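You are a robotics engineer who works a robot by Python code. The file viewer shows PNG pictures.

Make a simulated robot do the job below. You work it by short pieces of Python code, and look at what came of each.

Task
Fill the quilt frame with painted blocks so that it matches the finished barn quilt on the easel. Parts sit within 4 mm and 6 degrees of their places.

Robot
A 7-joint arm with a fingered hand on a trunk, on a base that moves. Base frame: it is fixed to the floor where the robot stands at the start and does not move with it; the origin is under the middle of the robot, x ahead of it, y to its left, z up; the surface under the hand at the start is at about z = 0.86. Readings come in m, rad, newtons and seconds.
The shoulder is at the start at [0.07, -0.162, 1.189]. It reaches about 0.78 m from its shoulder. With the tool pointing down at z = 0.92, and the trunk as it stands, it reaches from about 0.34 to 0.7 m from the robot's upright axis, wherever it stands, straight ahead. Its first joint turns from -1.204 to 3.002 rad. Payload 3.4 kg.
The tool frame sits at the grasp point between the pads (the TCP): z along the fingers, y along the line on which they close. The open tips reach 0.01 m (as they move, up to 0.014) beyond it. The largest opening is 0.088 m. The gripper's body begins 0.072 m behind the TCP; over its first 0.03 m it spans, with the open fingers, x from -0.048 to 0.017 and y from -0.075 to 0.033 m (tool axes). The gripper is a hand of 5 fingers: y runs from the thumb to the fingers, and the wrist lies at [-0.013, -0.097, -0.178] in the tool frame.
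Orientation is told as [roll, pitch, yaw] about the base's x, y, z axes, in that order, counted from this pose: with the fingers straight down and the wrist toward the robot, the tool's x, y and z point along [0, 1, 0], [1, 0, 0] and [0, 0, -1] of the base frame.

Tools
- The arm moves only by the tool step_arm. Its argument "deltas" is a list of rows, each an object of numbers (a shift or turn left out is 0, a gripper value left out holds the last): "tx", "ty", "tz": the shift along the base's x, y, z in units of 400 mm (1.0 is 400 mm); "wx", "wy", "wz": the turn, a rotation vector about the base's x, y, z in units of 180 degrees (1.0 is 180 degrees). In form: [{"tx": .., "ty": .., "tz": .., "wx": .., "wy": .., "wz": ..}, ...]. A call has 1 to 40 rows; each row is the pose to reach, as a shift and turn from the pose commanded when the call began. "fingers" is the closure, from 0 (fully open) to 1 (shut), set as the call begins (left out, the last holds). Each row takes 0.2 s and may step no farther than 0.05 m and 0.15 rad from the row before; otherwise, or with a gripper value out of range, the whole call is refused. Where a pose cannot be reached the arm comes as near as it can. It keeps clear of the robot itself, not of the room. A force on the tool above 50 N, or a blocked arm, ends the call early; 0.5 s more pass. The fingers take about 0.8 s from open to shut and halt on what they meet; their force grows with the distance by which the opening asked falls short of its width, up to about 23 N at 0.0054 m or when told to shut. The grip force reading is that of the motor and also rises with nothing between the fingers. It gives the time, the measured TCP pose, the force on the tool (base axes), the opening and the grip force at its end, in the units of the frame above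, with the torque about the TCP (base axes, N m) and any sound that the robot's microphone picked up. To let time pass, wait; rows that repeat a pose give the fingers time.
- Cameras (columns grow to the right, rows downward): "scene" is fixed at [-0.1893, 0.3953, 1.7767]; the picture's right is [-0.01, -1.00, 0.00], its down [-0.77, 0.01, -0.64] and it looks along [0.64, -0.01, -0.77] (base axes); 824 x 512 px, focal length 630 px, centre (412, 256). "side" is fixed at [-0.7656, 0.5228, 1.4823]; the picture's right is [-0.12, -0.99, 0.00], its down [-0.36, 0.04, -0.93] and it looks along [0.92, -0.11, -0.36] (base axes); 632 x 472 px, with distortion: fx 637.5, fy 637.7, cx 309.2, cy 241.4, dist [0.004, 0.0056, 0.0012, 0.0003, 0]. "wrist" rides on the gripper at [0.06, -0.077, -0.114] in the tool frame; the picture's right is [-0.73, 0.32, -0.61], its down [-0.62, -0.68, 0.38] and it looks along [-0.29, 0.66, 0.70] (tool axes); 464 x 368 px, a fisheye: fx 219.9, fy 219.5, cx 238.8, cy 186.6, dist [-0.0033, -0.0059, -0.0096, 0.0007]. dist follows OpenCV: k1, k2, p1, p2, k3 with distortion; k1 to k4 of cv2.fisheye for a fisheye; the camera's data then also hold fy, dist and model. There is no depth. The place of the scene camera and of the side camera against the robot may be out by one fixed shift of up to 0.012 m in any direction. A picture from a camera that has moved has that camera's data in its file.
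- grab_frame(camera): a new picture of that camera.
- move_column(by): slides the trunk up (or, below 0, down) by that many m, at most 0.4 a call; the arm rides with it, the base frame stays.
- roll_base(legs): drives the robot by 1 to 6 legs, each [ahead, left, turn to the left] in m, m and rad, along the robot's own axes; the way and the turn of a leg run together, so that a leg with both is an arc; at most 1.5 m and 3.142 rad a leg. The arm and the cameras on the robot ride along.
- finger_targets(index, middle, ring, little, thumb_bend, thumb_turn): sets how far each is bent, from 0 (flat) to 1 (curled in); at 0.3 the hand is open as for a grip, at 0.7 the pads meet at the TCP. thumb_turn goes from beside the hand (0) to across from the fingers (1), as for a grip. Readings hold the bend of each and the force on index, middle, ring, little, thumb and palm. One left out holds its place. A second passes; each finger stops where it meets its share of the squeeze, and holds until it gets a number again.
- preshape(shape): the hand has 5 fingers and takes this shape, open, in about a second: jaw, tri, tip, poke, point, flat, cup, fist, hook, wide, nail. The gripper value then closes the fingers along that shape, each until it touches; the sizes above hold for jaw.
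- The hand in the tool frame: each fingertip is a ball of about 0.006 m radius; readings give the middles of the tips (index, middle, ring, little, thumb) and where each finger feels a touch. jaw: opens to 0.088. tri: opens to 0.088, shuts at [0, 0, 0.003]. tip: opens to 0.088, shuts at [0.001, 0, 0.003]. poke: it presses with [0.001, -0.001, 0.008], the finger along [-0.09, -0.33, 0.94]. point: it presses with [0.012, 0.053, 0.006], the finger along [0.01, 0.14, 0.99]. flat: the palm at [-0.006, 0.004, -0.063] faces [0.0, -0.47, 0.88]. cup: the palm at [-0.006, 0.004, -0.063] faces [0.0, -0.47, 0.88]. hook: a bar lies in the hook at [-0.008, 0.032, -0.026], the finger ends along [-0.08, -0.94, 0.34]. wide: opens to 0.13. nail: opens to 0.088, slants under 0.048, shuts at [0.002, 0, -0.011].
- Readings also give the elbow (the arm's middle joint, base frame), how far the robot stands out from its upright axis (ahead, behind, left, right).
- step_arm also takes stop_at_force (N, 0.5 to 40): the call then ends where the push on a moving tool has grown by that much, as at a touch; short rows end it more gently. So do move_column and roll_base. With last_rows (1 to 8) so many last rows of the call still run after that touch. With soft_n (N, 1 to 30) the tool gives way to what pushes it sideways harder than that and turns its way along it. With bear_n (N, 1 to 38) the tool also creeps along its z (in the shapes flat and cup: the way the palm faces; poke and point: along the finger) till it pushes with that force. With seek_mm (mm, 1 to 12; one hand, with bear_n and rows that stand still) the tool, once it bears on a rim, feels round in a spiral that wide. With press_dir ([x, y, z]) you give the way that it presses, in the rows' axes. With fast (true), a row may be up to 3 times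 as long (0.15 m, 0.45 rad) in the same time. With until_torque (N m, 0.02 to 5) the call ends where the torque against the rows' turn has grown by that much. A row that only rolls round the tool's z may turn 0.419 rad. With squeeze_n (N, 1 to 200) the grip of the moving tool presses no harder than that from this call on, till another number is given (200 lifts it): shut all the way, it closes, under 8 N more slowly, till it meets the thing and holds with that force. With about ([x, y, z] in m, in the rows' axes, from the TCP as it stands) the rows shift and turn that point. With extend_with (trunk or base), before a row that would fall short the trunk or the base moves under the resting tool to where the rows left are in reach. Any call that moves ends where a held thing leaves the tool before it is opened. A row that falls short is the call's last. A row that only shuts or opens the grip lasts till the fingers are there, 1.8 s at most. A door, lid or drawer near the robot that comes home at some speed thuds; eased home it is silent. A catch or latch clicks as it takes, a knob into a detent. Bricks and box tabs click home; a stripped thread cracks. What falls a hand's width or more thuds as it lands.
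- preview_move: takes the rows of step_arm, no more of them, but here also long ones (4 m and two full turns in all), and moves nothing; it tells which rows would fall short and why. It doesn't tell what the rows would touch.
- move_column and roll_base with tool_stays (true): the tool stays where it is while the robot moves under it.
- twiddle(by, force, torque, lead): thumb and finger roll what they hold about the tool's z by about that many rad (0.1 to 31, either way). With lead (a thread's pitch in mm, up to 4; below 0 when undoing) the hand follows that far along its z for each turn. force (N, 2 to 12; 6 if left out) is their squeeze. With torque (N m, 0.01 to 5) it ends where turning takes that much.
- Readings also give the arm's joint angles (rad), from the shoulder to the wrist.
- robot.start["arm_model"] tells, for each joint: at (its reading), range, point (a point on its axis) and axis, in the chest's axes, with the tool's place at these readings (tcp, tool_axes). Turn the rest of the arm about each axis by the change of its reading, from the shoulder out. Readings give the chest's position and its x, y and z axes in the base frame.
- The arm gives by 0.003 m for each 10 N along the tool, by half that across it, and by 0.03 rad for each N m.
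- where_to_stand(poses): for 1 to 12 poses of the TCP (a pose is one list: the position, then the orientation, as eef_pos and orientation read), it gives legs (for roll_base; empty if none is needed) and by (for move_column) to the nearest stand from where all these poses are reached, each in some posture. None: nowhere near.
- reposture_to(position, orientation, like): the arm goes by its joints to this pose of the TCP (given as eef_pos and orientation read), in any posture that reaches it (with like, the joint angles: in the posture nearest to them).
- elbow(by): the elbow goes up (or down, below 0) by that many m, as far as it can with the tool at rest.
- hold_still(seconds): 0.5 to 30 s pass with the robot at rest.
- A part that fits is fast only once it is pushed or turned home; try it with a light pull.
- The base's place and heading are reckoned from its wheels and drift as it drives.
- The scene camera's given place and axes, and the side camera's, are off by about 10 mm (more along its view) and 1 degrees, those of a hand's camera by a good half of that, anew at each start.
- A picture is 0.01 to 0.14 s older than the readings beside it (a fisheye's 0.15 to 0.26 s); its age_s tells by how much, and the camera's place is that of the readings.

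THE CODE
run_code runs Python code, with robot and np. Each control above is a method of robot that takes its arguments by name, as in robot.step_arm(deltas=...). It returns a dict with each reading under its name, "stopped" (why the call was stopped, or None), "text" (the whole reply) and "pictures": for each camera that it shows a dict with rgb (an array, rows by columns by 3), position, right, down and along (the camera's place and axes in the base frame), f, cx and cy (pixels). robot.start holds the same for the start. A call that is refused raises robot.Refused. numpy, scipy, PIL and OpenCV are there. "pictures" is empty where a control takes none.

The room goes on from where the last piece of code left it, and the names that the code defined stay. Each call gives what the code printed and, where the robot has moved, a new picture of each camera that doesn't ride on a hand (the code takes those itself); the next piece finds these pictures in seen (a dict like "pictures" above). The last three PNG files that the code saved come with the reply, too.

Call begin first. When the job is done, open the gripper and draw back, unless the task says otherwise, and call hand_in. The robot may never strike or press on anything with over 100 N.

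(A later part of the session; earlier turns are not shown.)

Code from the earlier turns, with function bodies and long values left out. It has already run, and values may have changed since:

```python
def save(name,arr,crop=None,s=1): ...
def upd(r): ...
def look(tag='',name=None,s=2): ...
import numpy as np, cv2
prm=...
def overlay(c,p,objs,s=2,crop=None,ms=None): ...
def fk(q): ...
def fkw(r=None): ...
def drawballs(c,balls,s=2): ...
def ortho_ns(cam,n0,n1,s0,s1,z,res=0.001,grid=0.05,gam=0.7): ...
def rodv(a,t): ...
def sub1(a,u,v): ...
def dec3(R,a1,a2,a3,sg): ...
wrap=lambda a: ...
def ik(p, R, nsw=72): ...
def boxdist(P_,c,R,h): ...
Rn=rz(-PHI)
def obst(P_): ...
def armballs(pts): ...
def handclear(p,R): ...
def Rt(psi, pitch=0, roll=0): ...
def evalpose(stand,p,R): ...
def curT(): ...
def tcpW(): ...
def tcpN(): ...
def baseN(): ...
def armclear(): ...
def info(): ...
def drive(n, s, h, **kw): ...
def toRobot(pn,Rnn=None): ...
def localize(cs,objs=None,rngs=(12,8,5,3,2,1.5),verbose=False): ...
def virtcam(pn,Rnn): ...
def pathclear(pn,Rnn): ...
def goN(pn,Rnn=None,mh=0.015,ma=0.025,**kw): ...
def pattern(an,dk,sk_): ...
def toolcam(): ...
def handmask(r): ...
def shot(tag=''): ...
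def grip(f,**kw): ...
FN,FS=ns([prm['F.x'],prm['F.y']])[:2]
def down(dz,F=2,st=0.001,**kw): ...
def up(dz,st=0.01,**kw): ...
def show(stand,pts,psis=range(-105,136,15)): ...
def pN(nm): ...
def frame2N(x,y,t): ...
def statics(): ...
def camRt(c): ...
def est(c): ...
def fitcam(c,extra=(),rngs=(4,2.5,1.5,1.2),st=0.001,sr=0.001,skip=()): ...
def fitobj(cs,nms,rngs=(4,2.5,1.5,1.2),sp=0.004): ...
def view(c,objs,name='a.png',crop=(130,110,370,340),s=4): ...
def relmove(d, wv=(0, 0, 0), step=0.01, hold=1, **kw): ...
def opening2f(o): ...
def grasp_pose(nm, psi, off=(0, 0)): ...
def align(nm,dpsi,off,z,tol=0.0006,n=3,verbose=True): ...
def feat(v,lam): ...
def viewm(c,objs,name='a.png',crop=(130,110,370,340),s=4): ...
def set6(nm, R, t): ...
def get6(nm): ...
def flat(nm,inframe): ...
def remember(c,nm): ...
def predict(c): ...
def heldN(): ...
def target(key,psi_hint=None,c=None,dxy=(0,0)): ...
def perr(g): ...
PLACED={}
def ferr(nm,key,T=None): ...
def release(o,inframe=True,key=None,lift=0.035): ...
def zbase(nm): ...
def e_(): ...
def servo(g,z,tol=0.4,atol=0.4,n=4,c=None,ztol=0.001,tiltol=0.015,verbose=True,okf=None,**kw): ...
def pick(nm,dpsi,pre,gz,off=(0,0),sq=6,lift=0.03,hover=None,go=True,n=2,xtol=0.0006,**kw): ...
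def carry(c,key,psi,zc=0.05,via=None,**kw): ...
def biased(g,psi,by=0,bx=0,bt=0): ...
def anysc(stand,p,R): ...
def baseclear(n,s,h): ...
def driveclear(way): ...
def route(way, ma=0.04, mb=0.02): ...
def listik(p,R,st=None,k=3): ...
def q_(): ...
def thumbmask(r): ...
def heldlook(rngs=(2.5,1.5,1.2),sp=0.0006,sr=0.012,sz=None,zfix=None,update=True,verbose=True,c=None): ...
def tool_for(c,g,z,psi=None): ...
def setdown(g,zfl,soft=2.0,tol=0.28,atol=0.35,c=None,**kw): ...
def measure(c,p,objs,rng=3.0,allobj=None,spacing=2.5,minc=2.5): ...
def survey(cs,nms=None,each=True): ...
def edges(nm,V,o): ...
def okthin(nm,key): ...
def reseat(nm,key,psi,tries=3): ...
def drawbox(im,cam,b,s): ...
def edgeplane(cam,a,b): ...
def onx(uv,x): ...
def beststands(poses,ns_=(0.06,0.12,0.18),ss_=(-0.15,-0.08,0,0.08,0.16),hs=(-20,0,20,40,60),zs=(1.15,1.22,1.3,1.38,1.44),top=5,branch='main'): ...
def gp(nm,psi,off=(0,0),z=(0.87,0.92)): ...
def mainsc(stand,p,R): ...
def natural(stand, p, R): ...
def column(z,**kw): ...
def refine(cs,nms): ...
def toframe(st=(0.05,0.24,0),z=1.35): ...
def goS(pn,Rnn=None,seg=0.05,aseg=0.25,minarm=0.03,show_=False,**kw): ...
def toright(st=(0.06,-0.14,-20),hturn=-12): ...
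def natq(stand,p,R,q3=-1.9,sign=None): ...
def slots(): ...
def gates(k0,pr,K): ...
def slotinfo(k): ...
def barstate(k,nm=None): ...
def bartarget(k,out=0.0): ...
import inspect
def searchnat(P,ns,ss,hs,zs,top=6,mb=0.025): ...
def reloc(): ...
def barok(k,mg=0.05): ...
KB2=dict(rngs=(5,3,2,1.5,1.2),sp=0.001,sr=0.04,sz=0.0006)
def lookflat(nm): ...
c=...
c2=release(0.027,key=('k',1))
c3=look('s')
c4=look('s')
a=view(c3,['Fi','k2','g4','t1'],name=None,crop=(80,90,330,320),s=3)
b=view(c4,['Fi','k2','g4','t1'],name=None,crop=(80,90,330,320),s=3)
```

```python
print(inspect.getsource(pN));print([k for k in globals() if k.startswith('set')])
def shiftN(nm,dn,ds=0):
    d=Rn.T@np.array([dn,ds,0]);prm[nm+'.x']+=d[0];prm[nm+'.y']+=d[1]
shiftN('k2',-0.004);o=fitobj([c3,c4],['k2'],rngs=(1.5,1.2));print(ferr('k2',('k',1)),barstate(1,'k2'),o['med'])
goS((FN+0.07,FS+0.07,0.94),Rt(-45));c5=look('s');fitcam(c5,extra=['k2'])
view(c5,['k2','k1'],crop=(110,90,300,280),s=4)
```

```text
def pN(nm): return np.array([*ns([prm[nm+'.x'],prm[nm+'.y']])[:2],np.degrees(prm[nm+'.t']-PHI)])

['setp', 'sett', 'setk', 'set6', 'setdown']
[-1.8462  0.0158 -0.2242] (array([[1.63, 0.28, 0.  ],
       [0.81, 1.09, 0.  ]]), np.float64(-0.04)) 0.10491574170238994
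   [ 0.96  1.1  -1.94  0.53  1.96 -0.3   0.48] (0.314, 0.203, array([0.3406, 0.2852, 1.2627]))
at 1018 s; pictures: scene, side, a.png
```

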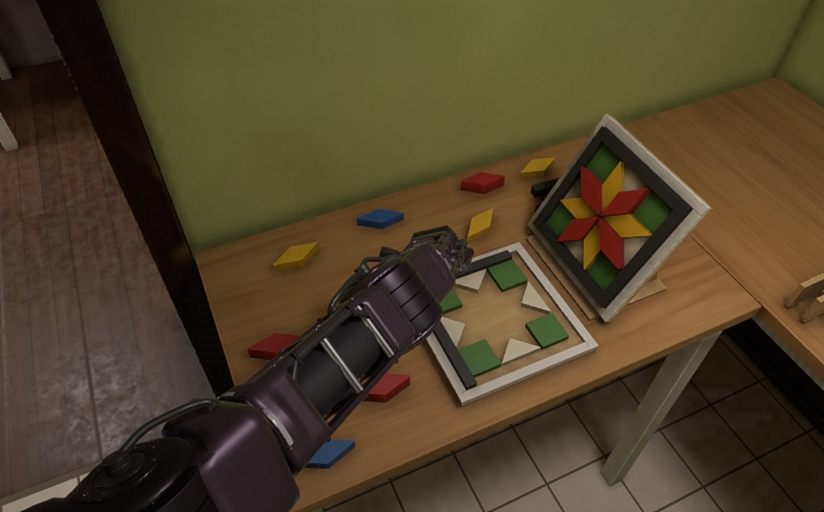

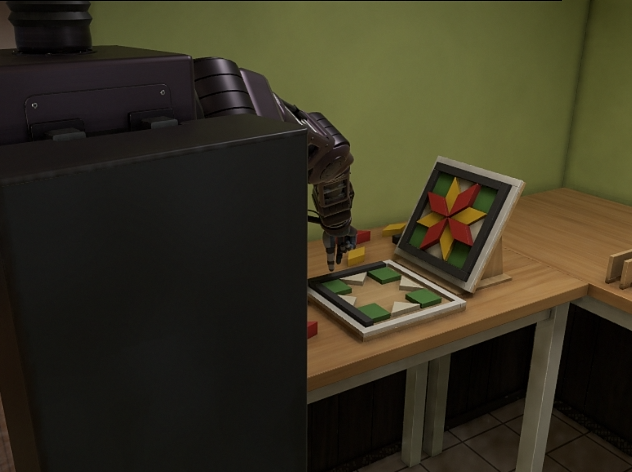

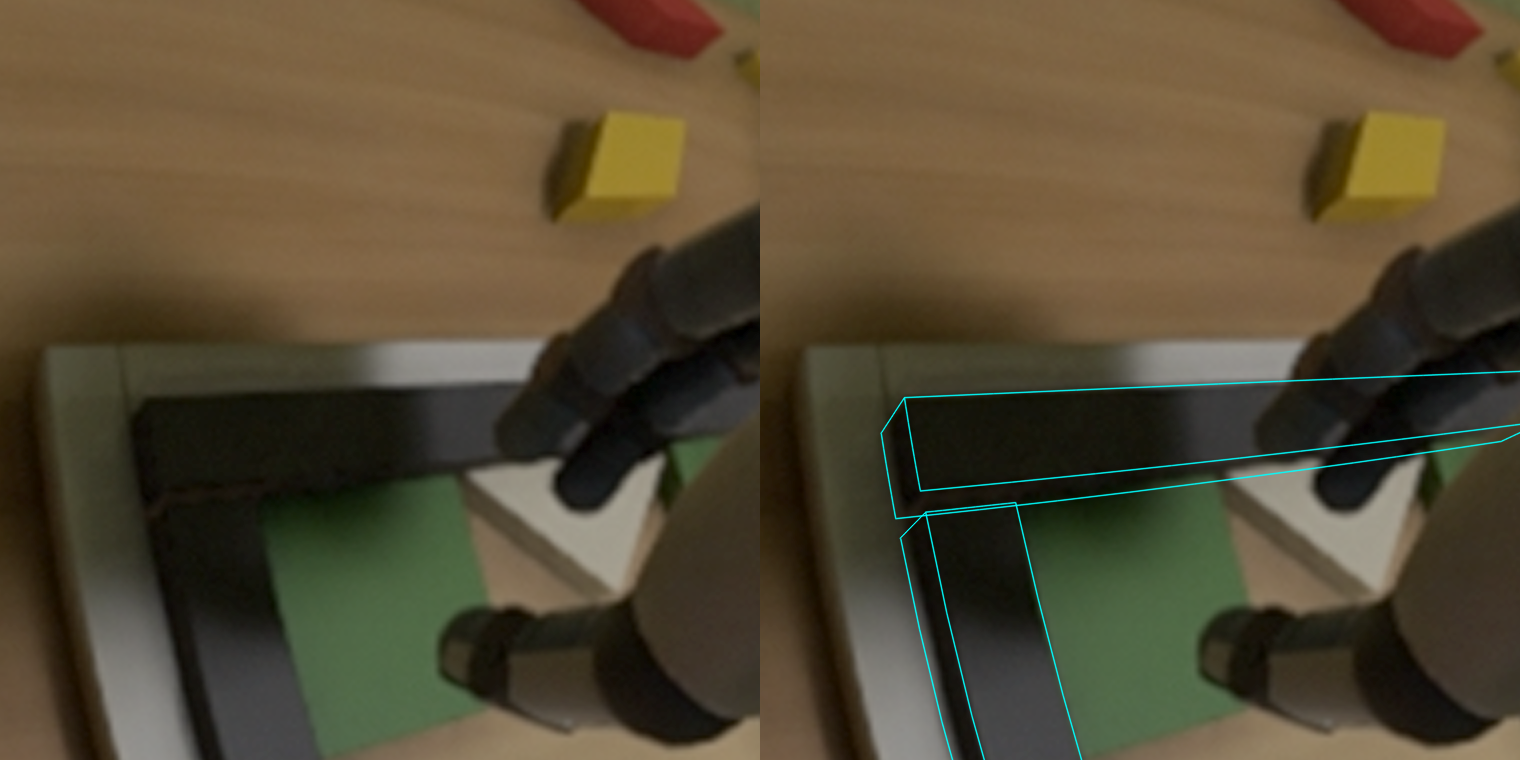

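```python
goS((0.56,0.22,1.0),Rt(-70),show_=True);goS((0.55,0.50,1.03),Rt(-10),show_=True)
Pk=[((0.766,-0.422,0.878),Rt(-2)),((0.766,-0.54,0.882),Rt(-2)),((0.768,-0.45,0.878),Rt(-2)),((0.768,-0.45,0.96),Rt(-2))]
searchnat(Pk,(0.12,0.16,0.19),(-0.15,-0.12),(-35,-20,-5,10),(1.22,1.3,1.36),mb=0.012)
for roll in(0,10,15,20,25):
  for sg in (1,-1):
    R=Rt(3.3,0,sg*roll);print(sg*roll,[round(handclear(np.array([0.729,s_,0.878]),R),3) for s_ in(-0.385,-0.398)],np.round(R@[0,0,-1],2))
```

```text
   [ 1.29  1.23 -2.26  0.98  1.08 -0.4   1.55] (0.344, 0.242, array([0.3332, 0.2652, 1.3155]))
   [ 1.34  1.3  -2.14  1.22  0.87 -0.66  1.76] (0.341, 0.277, array([0.3181, 0.253 , 1.3252]))
   [ 1.38  1.33 -2.1   1.41  0.79 -0.9   1.92] (0.341, 0.292, array([0.312 , 0.2488, 1.3321]))
   [ 1.4   1.33 -2.06  1.54  0.8  -1.1   2.05] (0.337, 0.286, array([0.314 , 0.2495, 1.3355]))
   [ 1.4   1.35 -2.04  1.72  0.69 -1.14  2.04] (0.354, 0.303, array([0.3097, 0.2472, 1.3367]))
   [ 1.4   1.34 -2.03  1.86  0.61 -1.17  2.  ] (0.368, 0.303, array([0.3117, 0.2484, 1.3363]))
   [ 1.47  1.3  -2.1   1.96  0.55 -1.16  1.98] (0.377, 0.298, array([0.3236, 0.2545, 1.3378]))
   [ 1.46  1.25 -2.08  2.05  0.51 -1.18  1.92] (0.386, 0.298, array([0.3365, 0.2626, 1.3356]))
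   [ 1.49  1.18 -2.12  2.12  0.48 -1.17  1.88] (0.396, 0.3, array([0.3534, 0.2751, 1.3375]))
   [ 1.48  1.11 -2.09  2.15  0.46 -1.17  1.81] (0.399, 0.302, array([0.372 , 0.2902, 1.3352]))
(np.float64(0.37), (0.16, -0.15, -20, 1.22), array([ 1.43,  0.26, -1.99,  0.93,  1.33, -0.54,  0.64]), np.float64(0.079), 0.028)
(np.float64(0.35), (0.12, -0.15, -5, 1.22), array([ 1.44,  0.53, -2.02,  0.95,  1.37, -0.51,  0.65]), np.float64(0.079), 0.028)
(np.float64(0.35), (0.19, -0.12, -20, 1.22), array([ 1.46,  0.4 , -2.02,  1.11,  1.23, -0.52,  0.73]), np.float64(0.079), 0.058)
(np.float64(0.32999999999999996), (0.19, -0.15, -20, 1.22), array([ 1.47,  0.36, -2.04,  1.17,  1.13, -0.55,  0.89]), np.float64(0.079), 0.028)
(np.float64(0.31000000000000005), (0.16, -0.12, -5, 1.22), array([ 1.44,  0.72, -1.98,  1.19,  1.16, -0.53,  0.79]), np.float64(0.079), 0.058)
(np.float64(0.30000000000000004), (0.19, -0.12, -5, 1.22), array([ 1.43,  0.82, -1.94,  1.38,  0.99, -0.58,  0.92]), np.float64(0.079), 0.058)
0 [np.float64(-0.004), np.float64(0.009)] [0. 0. 1.]
0 [np.float64(-0.004), np.float64(0.009)] [0. 0. 1.]
10 [np.float64(0.017), np.float64(0.03)] [ 0.01 -0.17  0.98]
-10 [np.float64(-0.021), np.float64(-0.01)] [-0.01  0.17  0.98]
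15 [np.float64(0.028), np.float64(0.041)] [ 0.01 -0.26  0.97]
-15 [np.float64(-0.021), np.float64(-0.019)] [-0.01  0.26  0.97]
20 [np.float64(0.04), np.float64(0.053)] [ 0.02 -0.34  0.94]
-20 [np.float64(-0.022), np.float64(-0.022)] [-0.02  0.34  0.94]
25 [np.float64(0.051), np.float64(0.064)] [ 0.02 -0.42  0.91]
-25 [np.float64(-0.022), np.float64(-0.022)] [-0.02  0.42  0.91]
at 1029 s; pictures: scene, side
```

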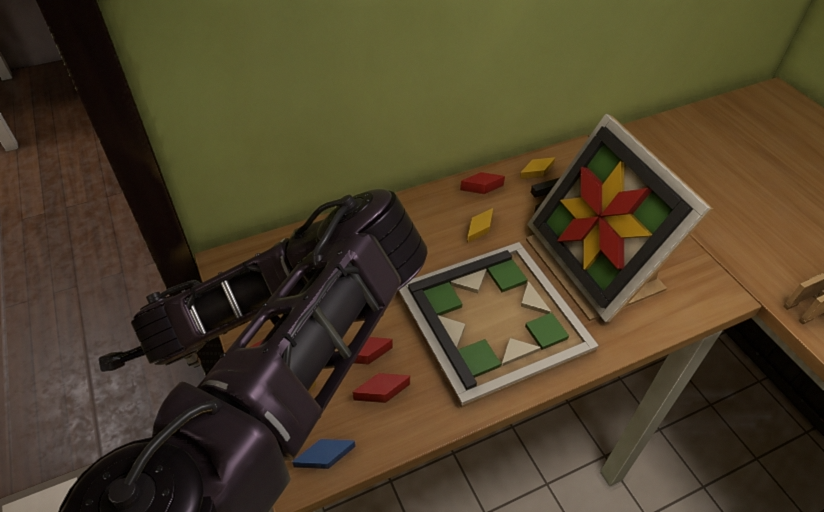

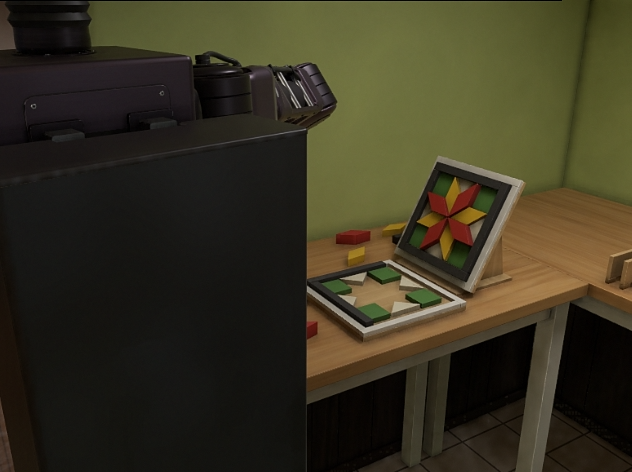

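```python
route([(0.05,0.67,10),(0.05,0.67,0),(0.05,0.3,0)])
c=reloc()
c=toright((0.06,-0.13,-15))
save('a.png',c['rgb'],None,2)
```

```text
route clearance 0.209 0.055 tcp z 1.03
stand 48 [np.float64(0.0063), np.float64(0.0212), np.float64(0.0415)] med 0.168 n 1209 inl 0.91
t 1034.5 tcpN [0.4956 0.0512 1.0303] rpy [ -0.1   0.1 -19.6] F [-0.2, 0.0, 0.0] open 0.0253 ff [0.1, 0.1, 0.1, 0.0, 0.0, 0.1] q [1.485, 1.108, -2.094, 2.155, 0.464, -1.164, 1.81] clear (0.24, 0.212, array([ 0.2837, -0.1256,  1.3342])) base [0.049 0.305 0.467 1.363]
route clearance 0.085 0.048 tcp z 1.202
   [ 1.8   1.14 -2.04  2.    1.19 -0.74  0.61] (0.299, 0.176, array([ 0.1623, -0.6008,  1.46  ]))
stand 51 [np.float64(0.0047), np.float64(0.0183), np.float64(0.0438)] med 0.144 n 314 inl 0.94
t 1046.0 tcpN [ 0.4797 -0.4622  1.2111] rpy [0.1 0.4 9.7] F [0.2, 0.7, -0.2] open 0.0253 ff [0.0, 0.0, 0.0, 0.0, 0.0, 0.0] q [1.803, 1.145, -2.037, 2.002, 1.185, -0.737, 0.613] clear (0.3, 0.178, array([ 0.1609, -0.6038,  1.46  ])) base [  0.061  -0.129 -14.814   1.438]
at 1046 s; pictures: scene, side, a.png
```

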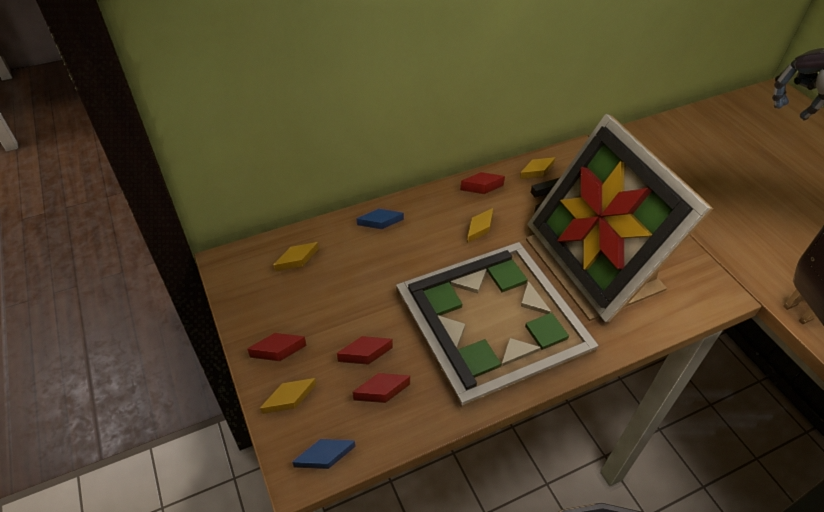

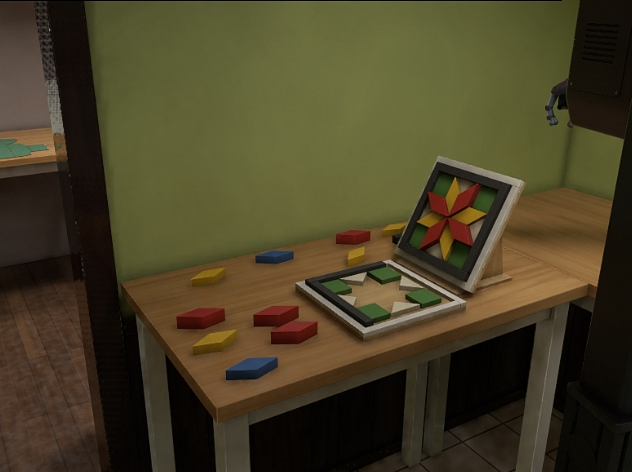

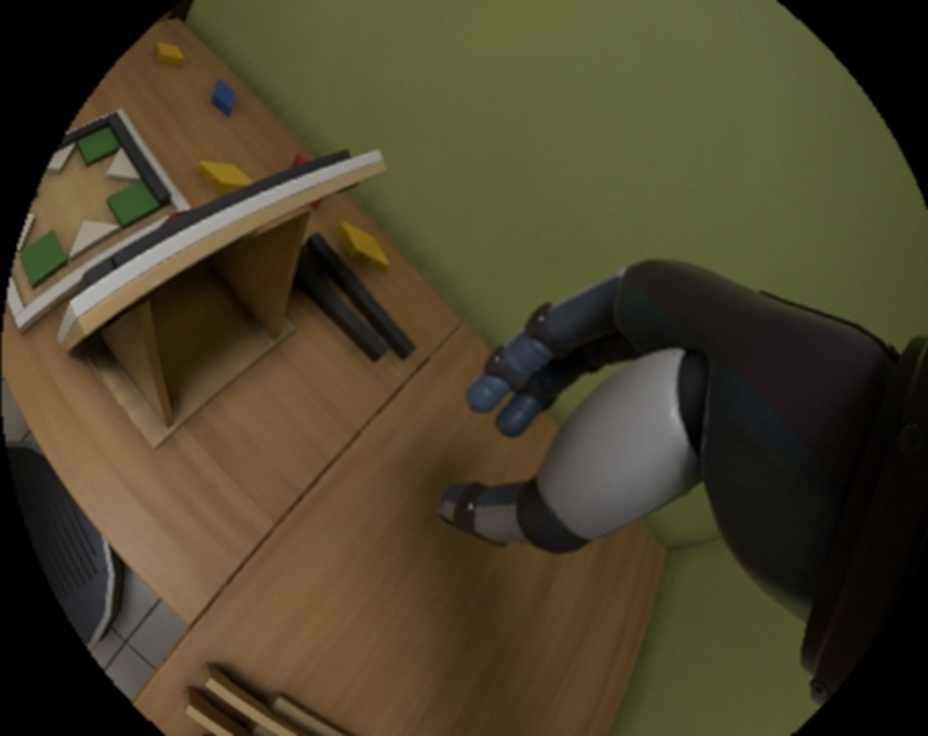

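```python
route([(0.165,-0.13,-15)],mb=0.012)
c=reloc()
goS((0.68,-0.48,1.21),Rt(0),seg=0.06)
column(1.23);print(q_(),armclear())
c0=look('a')
goS((0.755,-0.45,0.94),Rt(-2),show_=True)
c=look('b');refine([c0,c],['k3','k4','y4']);info()
view(c,['k3','k4','y4','r4'],crop=(20,40,400,340),s=2)
```

```text
route clearance 0.178 0.048 tcp z 1.211
stand 52 [np.float64(0.0054), np.float64(0.0207), np.float64(0.0443)] med 0.108 n 287 inl 0.97
t 1048.4 tcpN [ 0.5817 -0.4623  1.2109] rpy [-0.2  0.3  9.9] F [-0.7, 0.1, 0.0] open 0.0253 ff [0.0, 0.0, 0.0, 0.0, 0.0, 0.1] q [1.801, 1.145, -2.037, 2.002, 1.189, -0.735, 0.604] clear (0.299, 0.178, array([ 0.2631, -0.603 ,  1.4612])) base [  0.162  -0.129 -14.671   1.44 ]
   [ 1.72  0.86 -1.98  1.57  1.28 -0.7   0.64] (0.268, 0.17, array([ 0.3442, -0.5684,  1.4619]))
[ 1.73  0.86 -2.    1.58  1.29 -0.7   0.65] (0.157, 0.096, array([ 0.3451, -0.5682,  1.2519]))
   [ 1.64  0.72 -1.98  1.4   1.28 -0.65  0.67] (0.13, 0.074, array([ 0.3819, -0.5435,  1.2335]))
   [ 1.55  0.56 -1.95  1.17  1.34 -0.62  0.6 ] (0.108, 0.064, array([ 0.4166, -0.5101,  1.2109]))
refine 0.12 {'k3': [0.1, 0.1, -0.0], 'k4': [0.0, -0.1, 0.2], 'y4': [0.2, -0.0, -0.1]}
t 1056.3 tcpN [ 0.7574 -0.4476  0.9405] rpy [ 0.   0.1 -1.7] F [-0.1, 0.2, -0.4] open 0.0253 ff [0.0, 0.1, 0.1, 0.1, 0.1, 0.1] q [1.546, 0.562, -1.955, 1.171, 1.339, -0.618, 0.602] clear (0.106, 0.063, array([ 0.4182, -0.5094,  1.2108])) base [  0.162  -0.13  -14.505   1.229]
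at 1056 s; pictures: scene, side, a.png
```

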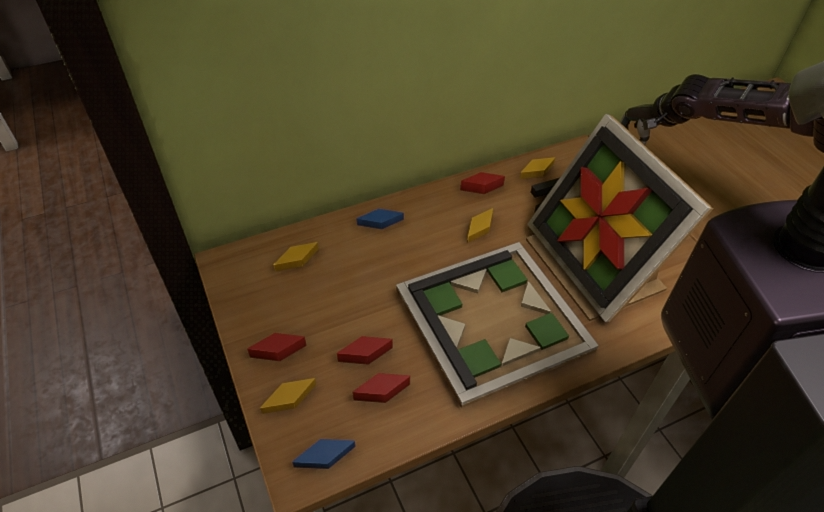

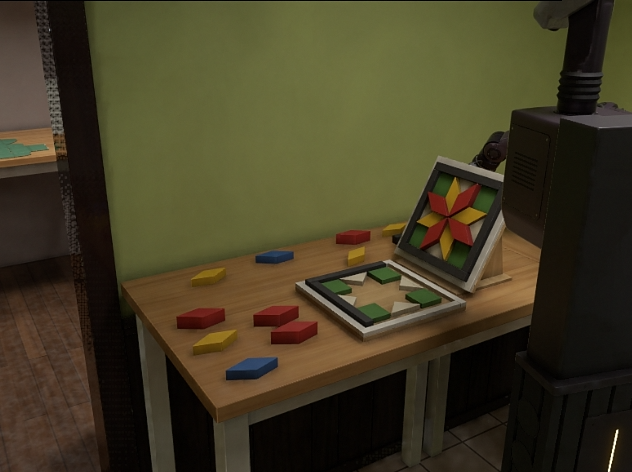

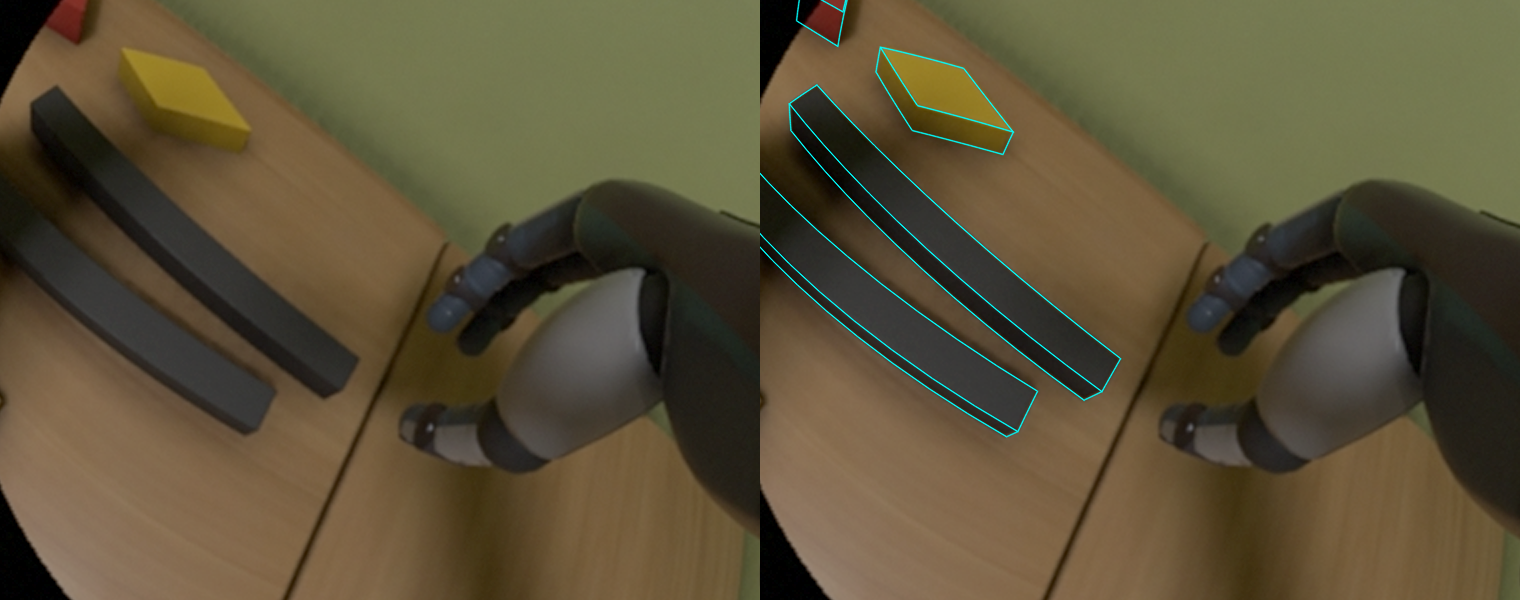

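```python
c=pick('k3',90,0.026,0.0185,off=(-0.091,0),sq=8,lift=0);info()
view(c,['k3','k4','y4'],crop=(20,40,400,340),s=2)
```

```text
aligned [0.2 0.9 0.3] [0.2 0.1 0.4]
  at grasp 1 [-0.3 -0.4  0.4] ff [0.1, 0.0, 0.1, 0.1, 0.0, 0.0]
  closed 0.0141 [4.4, 3.6, 0.0, 0.0, 8.2, 0.1] moved [ 0.4 -0.4  0. ] 168 0.23 touch [[0.0085, 0.0088, 0.0044], [-0.0075, 0.009, 0.0036], None, None, [0.0002, -0.0099, 0.0029]]
t 1066.2 tcpN [ 0.7669 -0.4222  0.8774] rpy [-0.4 -0.1 -2.6] F [0.4, -0.5, -0.8] open 0.0141 ff [4.4, 3.6, 0.0, 0.0, 8.2, 0.1] q [1.442, 0.435, -2.009, 1.031, 1.258, -0.525, 0.716] clear (0.078, 0.043, array([ 0.4393, -0.4778,  1.1731])) base [  0.162  -0.13  -14.505   1.223]
at 1066 s; pictures: scene, side, a.png
```

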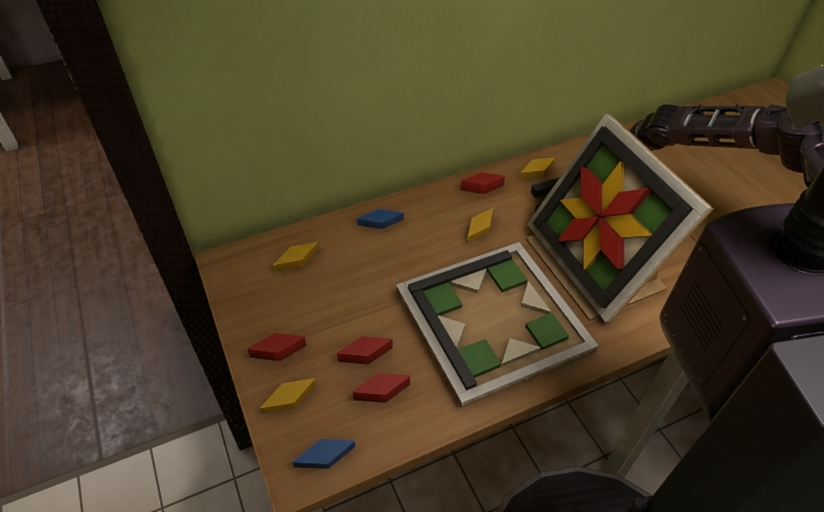

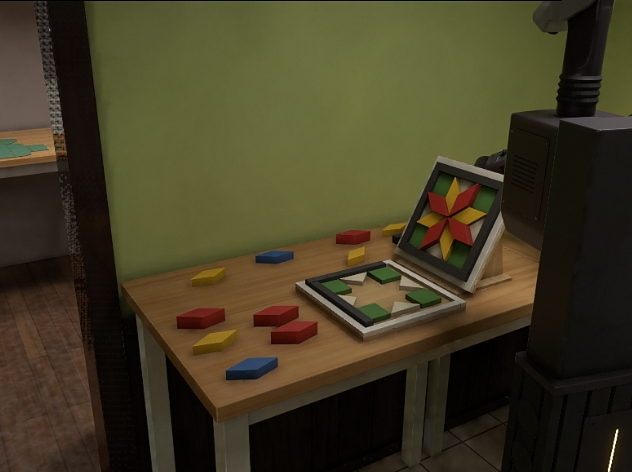

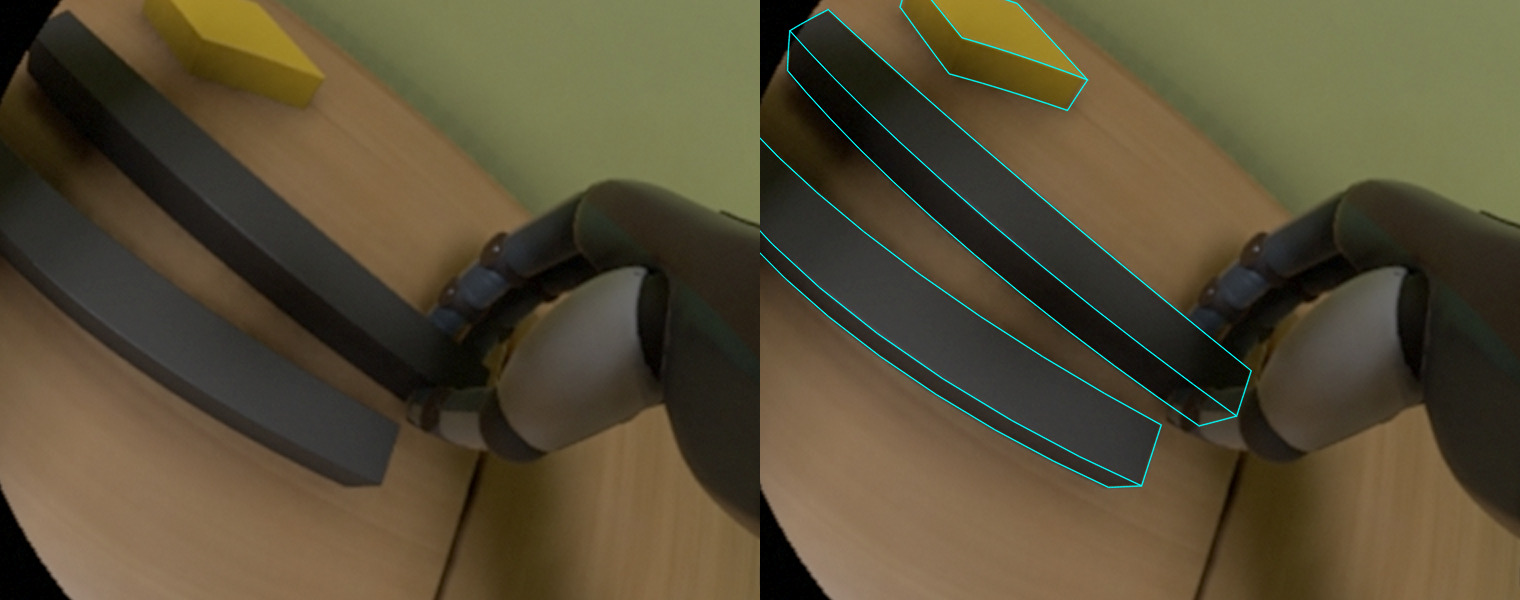

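```python
up(0.005,0.0025)
r=relmove([0.0,-0.11,0],step=0.006);print(r['stopped']);info()
c=heldlook(rngs=(7,5,3,2,1.5),sp=0.002,sr=0.05)
view(c,['k3','k4','y4'],crop=(20,40,400,340),s=2)
```

```text
None
t 1071.1 tcpN [ 0.767  -0.5326  0.8822] rpy [-0.4 -0.1 -2.6] F [-0.2, -0.2, -0.1] open 0.0122 ff [4.3, 3.9, 0.0, 0.1, 8.1, 0.0] q [1.318, 0.482, -1.733, 0.641, 1.7, -0.576, -0.077] clear (0.112, 0.085, array([ 0.426 , -0.4866,  1.1462])) base [  0.162  -0.13  -14.505   1.223]
held k3 cam 75 0.21 obj 178 0.08 slip(tool) [ 0.1 -6.4  0.9] [-0.6 -1.2 -3. ] in tool [90.6 -7.  19.2] pose [  0.7628  -0.441  -89.0862] z 0.8614 tilt [ 0.5 -1.3] ff [4.2, 3.8, 0.0, 0.0, 8.0, 0.0] open 0.0122
at 1072 s; pictures: scene, side, a.png
```

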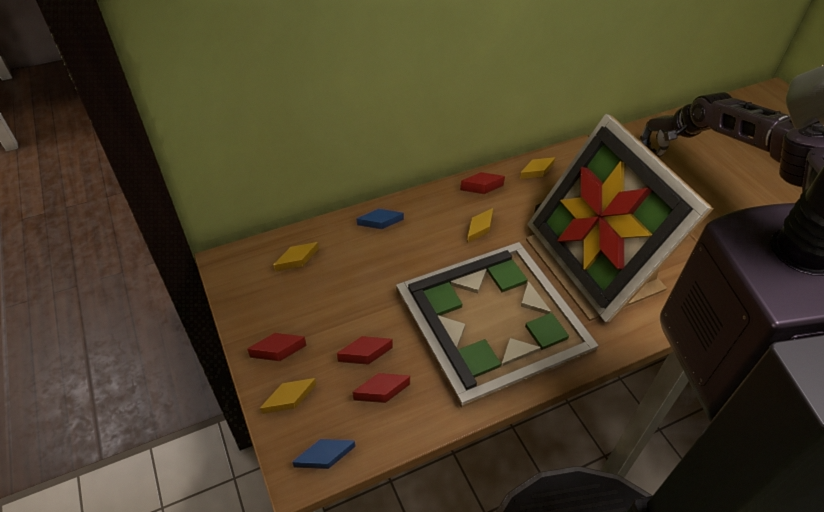

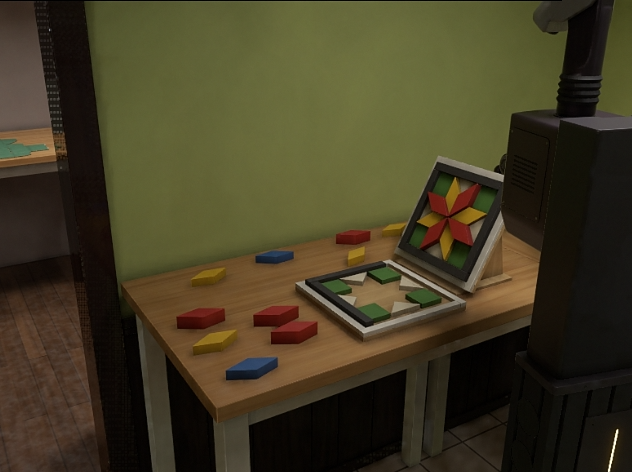

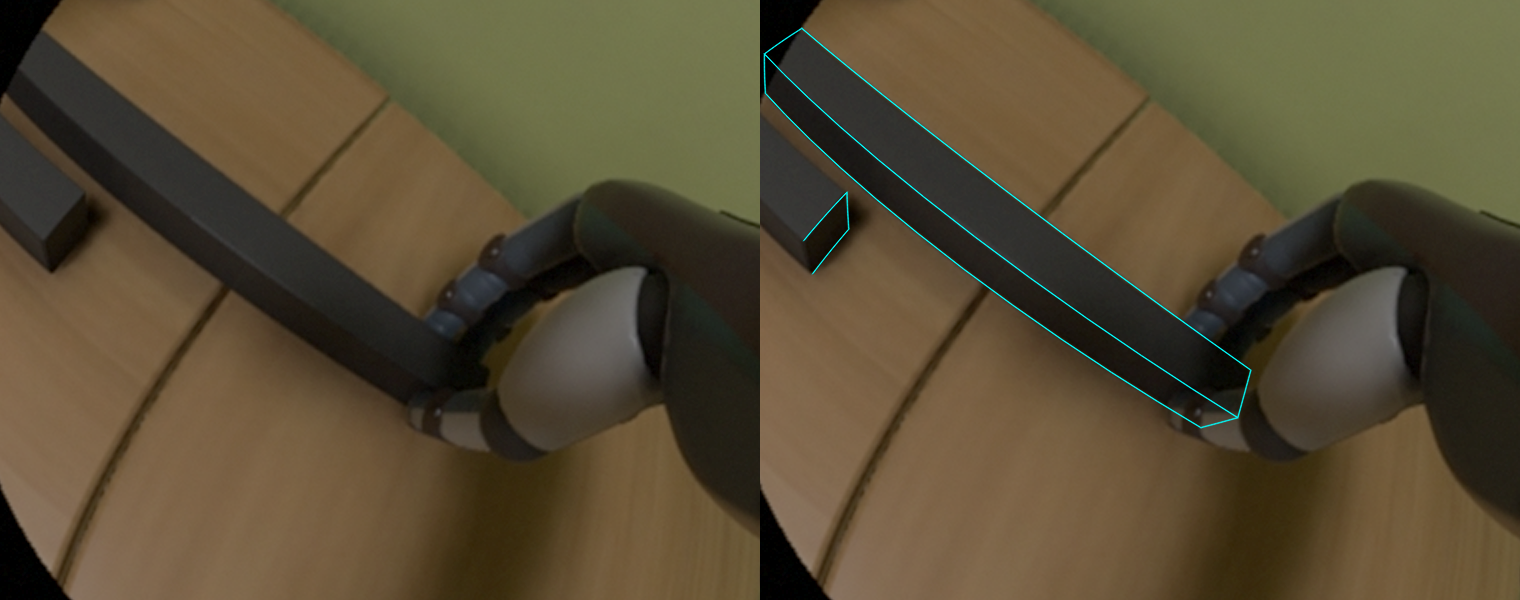

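```python
r=down(0.0045,2.0,0.0015);print(r['stopped'])
c=heldlook(rngs=(4,3,2,1.5),sp=0.002,sr=0.05)
grip(1.0,squeeze_n=3.0)
c2=release(0.03,inframe=False,lift=0.04);print(pN('k3'))
c=pick('k3',90,0.034,0.0200,sq=8,lift=0.03);info()
view(c,['k3','k4','y4'],crop=(20,40,400,340),s=2)
```

```text
None
held k3 cam 65 0.33 obj 177 0.07 slip(tool) [ 0.8  1.3 -2. ] [0.2 1.1 0.9] in tool [91.4 -5.7 17.2] pose [  0.7654  -0.4416 -89.9487] z 0.8592 tilt [ 0.6 -0.1] ff [4.4, 3.8, 0.1, 0.0, 8.2, 0.0] open 0.0126
  released ff [0.1, 0.1, 0.0, 0.0, 0.0, 0.1] open 0.0301
  shift on release [ 5.11 -1.16 -2.85] after lift [ 5.17  0.13 -2.85] 216 0.13
[  0.7706  -0.4415 -92.8024]
  aligned [0.3 0.7 0.4] [-0.3 -0.2 -0.2]
  at grasp 1 [-0.  -0.   0.3] ff [0.1, 0.0, 0.0, 0.1, 0.0, 0.0]
  closed 0.0135 [5.2, 2.8, 0.0, 0.0, 8.0, 0.0] moved [-2.5 -0.   2.8] 140 0.17 touch [[0.0068, 0.0052, 0.0039], [-0.0071, 0.007, 0.0031], None, None, [0.0006, -0.0142, 0.0031]]
held k3 cam 232 0.12 obj 126 0.07 slip(tool) [ 0.3 -0.3 -0.3] [-0.   0.7  1.2] in tool [-0.  -2.8 20. ] pose [  0.769   -0.442  -91.1768] z 0.8893 tilt [-0.   0.8] ff [5.4, 2.3, 0.0, 0.0, 7.8, 0.1] open 0.0122
t 1091.7 tcpN [ 0.7724 -0.4417  0.9104] rpy [ 0.3  0.1 -2.6] F [1.0, 0.4, -0.4] open 0.0122 ff [5.4, 2.3, 0.0, 0.0, 7.8, 0.1] q [1.489, 0.469, -1.976, 1.014, 1.405, -0.567, 0.55] clear (0.1, 0.065, array([ 0.4353, -0.4877,  1.1889])) base [  0.162  -0.13  -14.505   1.224]
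at 1092 s; pictures: scene, side, a.png
```

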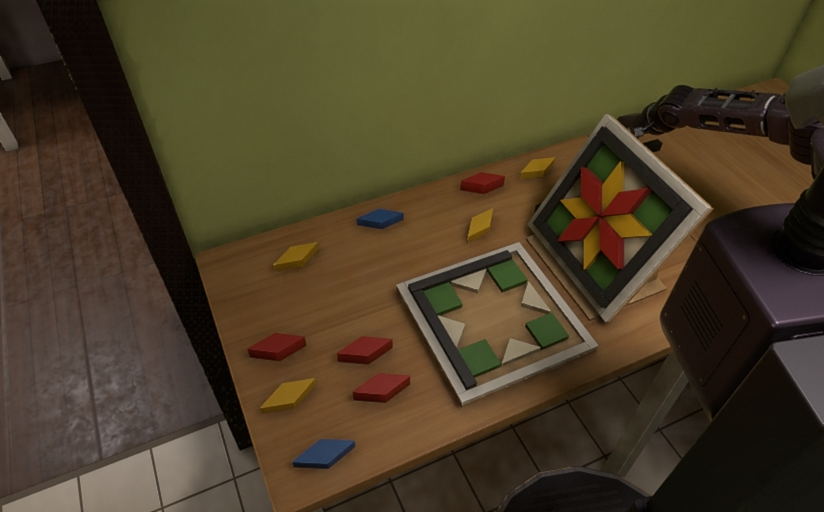

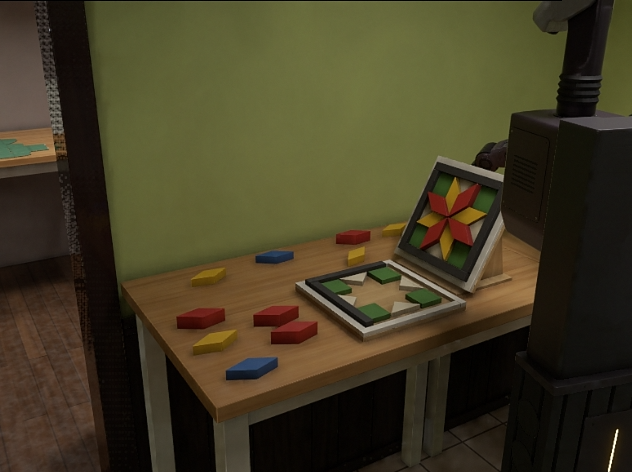

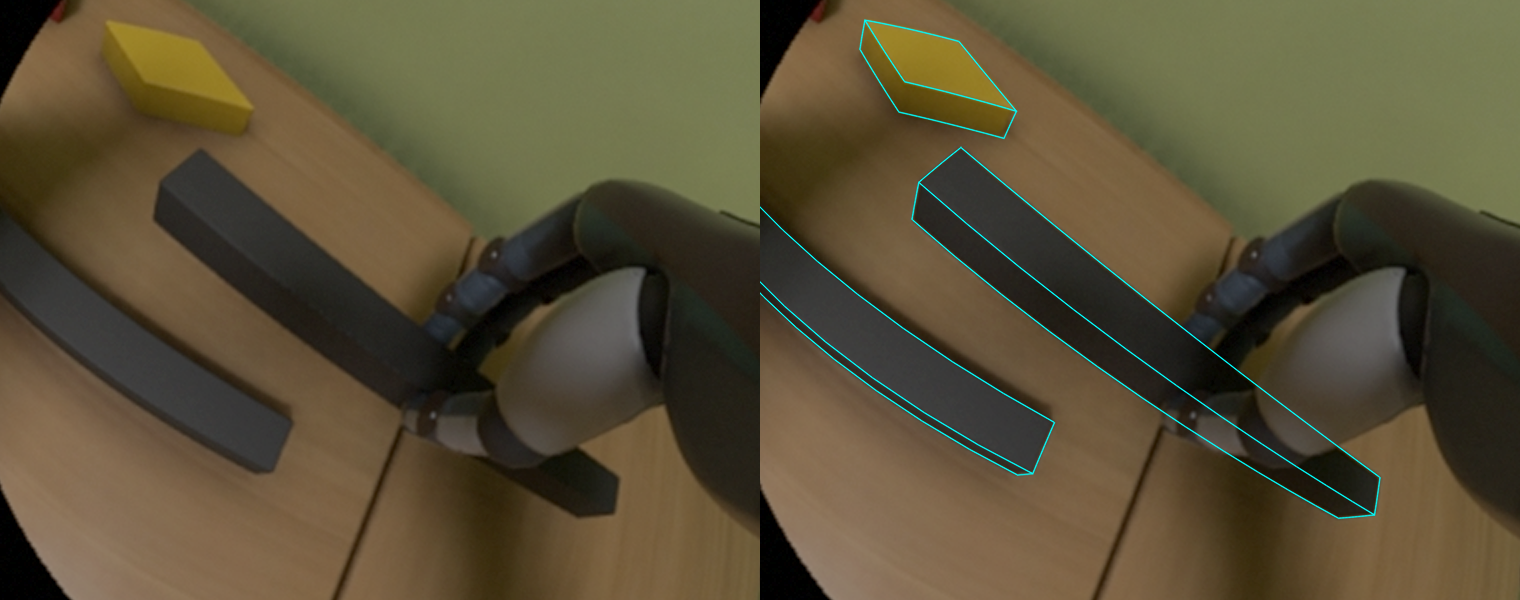

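```python
goS((0.74,-0.47,0.97),Rt(-2))
c=toframe((0.05,0.24,0),1.35)
view(c,['k3']+list(PLACED),crop=(20,40,400,340),s=2)
```

```text
[ 1.61  0.66 -1.96  1.28  1.34 -0.64  0.6 ] (0.134, 0.079, array([ 0.3984, -0.5323,  1.2319]))
[ 1.76  1.16 -1.96  2.17  0.97 -0.91  0.97] (0.291, 0.176, array([ 0.2606, -0.6047,  1.4612]))
route clearance -0.008 0.048 tcp z 1.226
stand 56 [np.float64(0.0069), np.float64(0.0226), np.float64(0.0458)] med 0.129 n 896 inl 0.9
stand 56 [np.float64(0.0058), np.float64(0.0258), np.float64(0.0463)] med 0.183 n 974 inl 0.89
t 1108.4 tcpN [0.5179 0.0634 1.0036] rpy [0.  0.2 5.4] F [0.2, 0.4, 0.0] open 0.0135 ff [5.3, 1.9, 0.1, 0.1, 7.0, 0.1] q [1.379, 0.963, -1.976, 2.049, 0.464, -0.948, 1.477] clear (0.183, 0.215, array([ 0.3128, -0.1637,  1.3009])) base [ 0.05   0.241 -0.119  1.35 ]
held k3 cam 917 0.18 obj 125 0.19 slip(tool) [-0.5  0.2 -0. ] [ 0.7 -1.  -1.6] in tool [-0.5 -2.6 19.9] pose [  0.5164   0.0614 -81.4763] z 0.9833 tilt [-0.6 -0.4] ff [5.3, 1.9, 0.0, 0.0, 7.1, 0.1] open 0.0135
at 1109 s; pictures: scene, side, a.png
```

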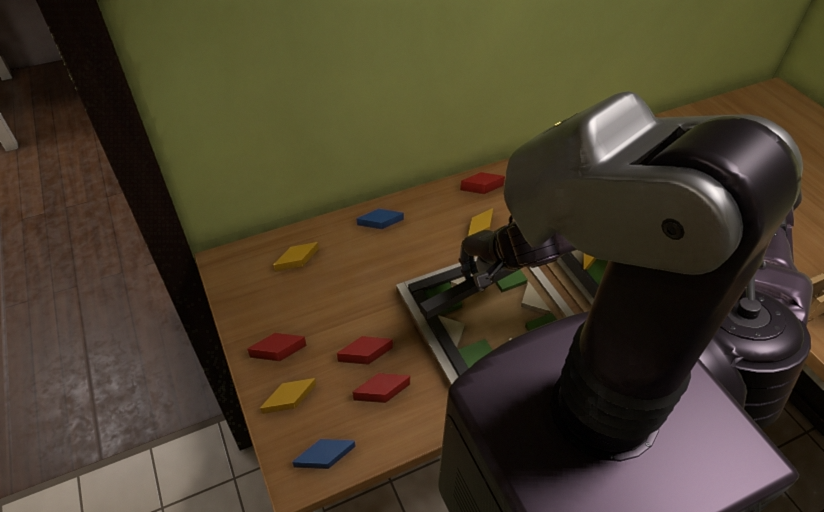

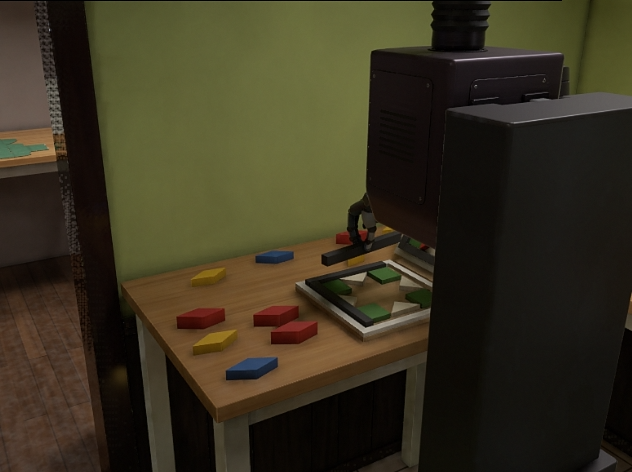

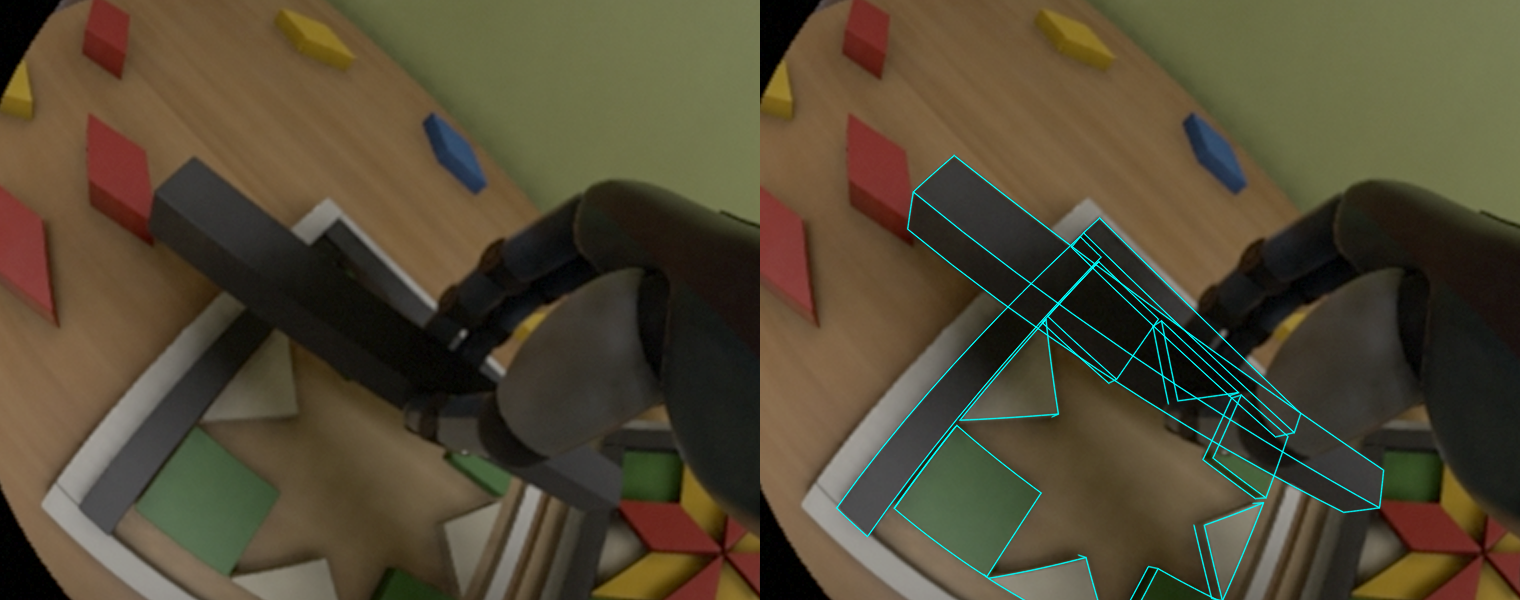

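```python
goS((0.44,0.02,0.96),Rt(-3),show_=True);ca=heldlook(**KB2)
goS((0.385,0.0,0.935),Rt(-3),show_=True);cb=heldlook(**KB2)
survey([cb],nms=['g3','t3','g4'],each=False);slots()
g=bartarget(2,0.25)
c,e=servo(g,prm['zf']+0.024,tol=0.5,atol=0.3,n=8,tiltol=0.008,**KB2);print(barstate(2));info()
view(c,['k3']+list(PLACED),crop=(20,40,400,340),s=2)
```

```text
[ 1.27  1.05 -1.97  2.13  0.31 -1.    1.59] (0.179, 0.184, array([ 0.2856, -0.1799,  1.2863]))
   [ 1.14  1.13 -1.98  2.2   0.15 -1.05  1.7 ] (0.177, 0.153, array([ 0.2569, -0.1936,  1.2751]))
held k3 cam 943 0.15 obj 127 0.11 slip(tool) [ 0.1 -0.4  0. ] [1.  0.5 0.9] in tool [-0.4 -3.  20. ] pose [  0.4371   0.0177 -90.5908] z 0.9389 tilt [-1.4 -0.2] ff [5.4, 1.6, 0.1, 0.1, 6.9, 0.0] open 0.0136
   [ 1.07  1.18 -1.99  2.23  0.04 -1.05  1.74] (0.182, 0.143, array([ 0.2389, -0.2008,  1.2713]))
   [ 1.    1.23 -2.03  2.25 -0.09 -1.03  1.82] (0.19, 0.136, array([ 0.2213, -0.2079,  1.2716]))
held k3 cam 723 0.13 obj 130 0.09 slip(tool) [-0.7 -0.1 -0.1] [ 0.3  0.5 -1.5] in tool [-1.1 -3.1 19.9] pose [  0.3812  -0.0024 -89.552 ] z 0.9158 tilt [-1.4  0.9] ff [5.1, 1.8, 0.0, 0.0, 7.0, 0.0] open 0.0136
g3 ('g', 2) [ 0.23 -1.22  0.04] sd [2. 2.]
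t3 ('t', 2) [0.03 0.63 0.12] sd [0.33 0.3 ]
g4 ('g', 1) [-0.36 -0.94  0.28] sd [0.24 0.21]
slot 0 ['g1 1.34', 't2 0.99', 'g2 0.59']
slot 1 ['g1 1.90', 't1 2.14', 'g4 2.54']
slot 2 ['g3 1.94', 'g4 1.24', 't3 1.46']
slot 3 ['g2 0.23', 'g3 0.49', 't4 0.80']
  servo 4 (-30.48 -7.49 0.52|21.4) (-0.84 0.75 0.26|-0.0) (0.24 0.15 0.07|-0.4) (0.23 0.15 -0.35|-0.1) tilt [-0.1 -0.2] F [0.34, -0.37, 0.06] in tool [-1.  -3.2 19.9]
(array([[ 1.28, -0.04, 24.3 ],
       [-0.01,  1.25, 23.44]]), np.float64(1.94))
t 1119.5 tcpN [0.4166 0.0069 0.9155] rpy [-0.7 -2.1 -4.1] F [0.1, -0.3, -0.9] open 0.0136 ff [5.2, 2.0, 0.0, 0.0, 6.9, 0.0] q [1.028, 1.114, -2.053, 2.133, -0.093, -1.047, 1.876] clear (0.172, 0.129, array([ 0.2496, -0.1911,  1.2529])) base [ 0.05   0.241 -0.119  1.347]
at 1120 s; pictures: scene, side, a.png
```

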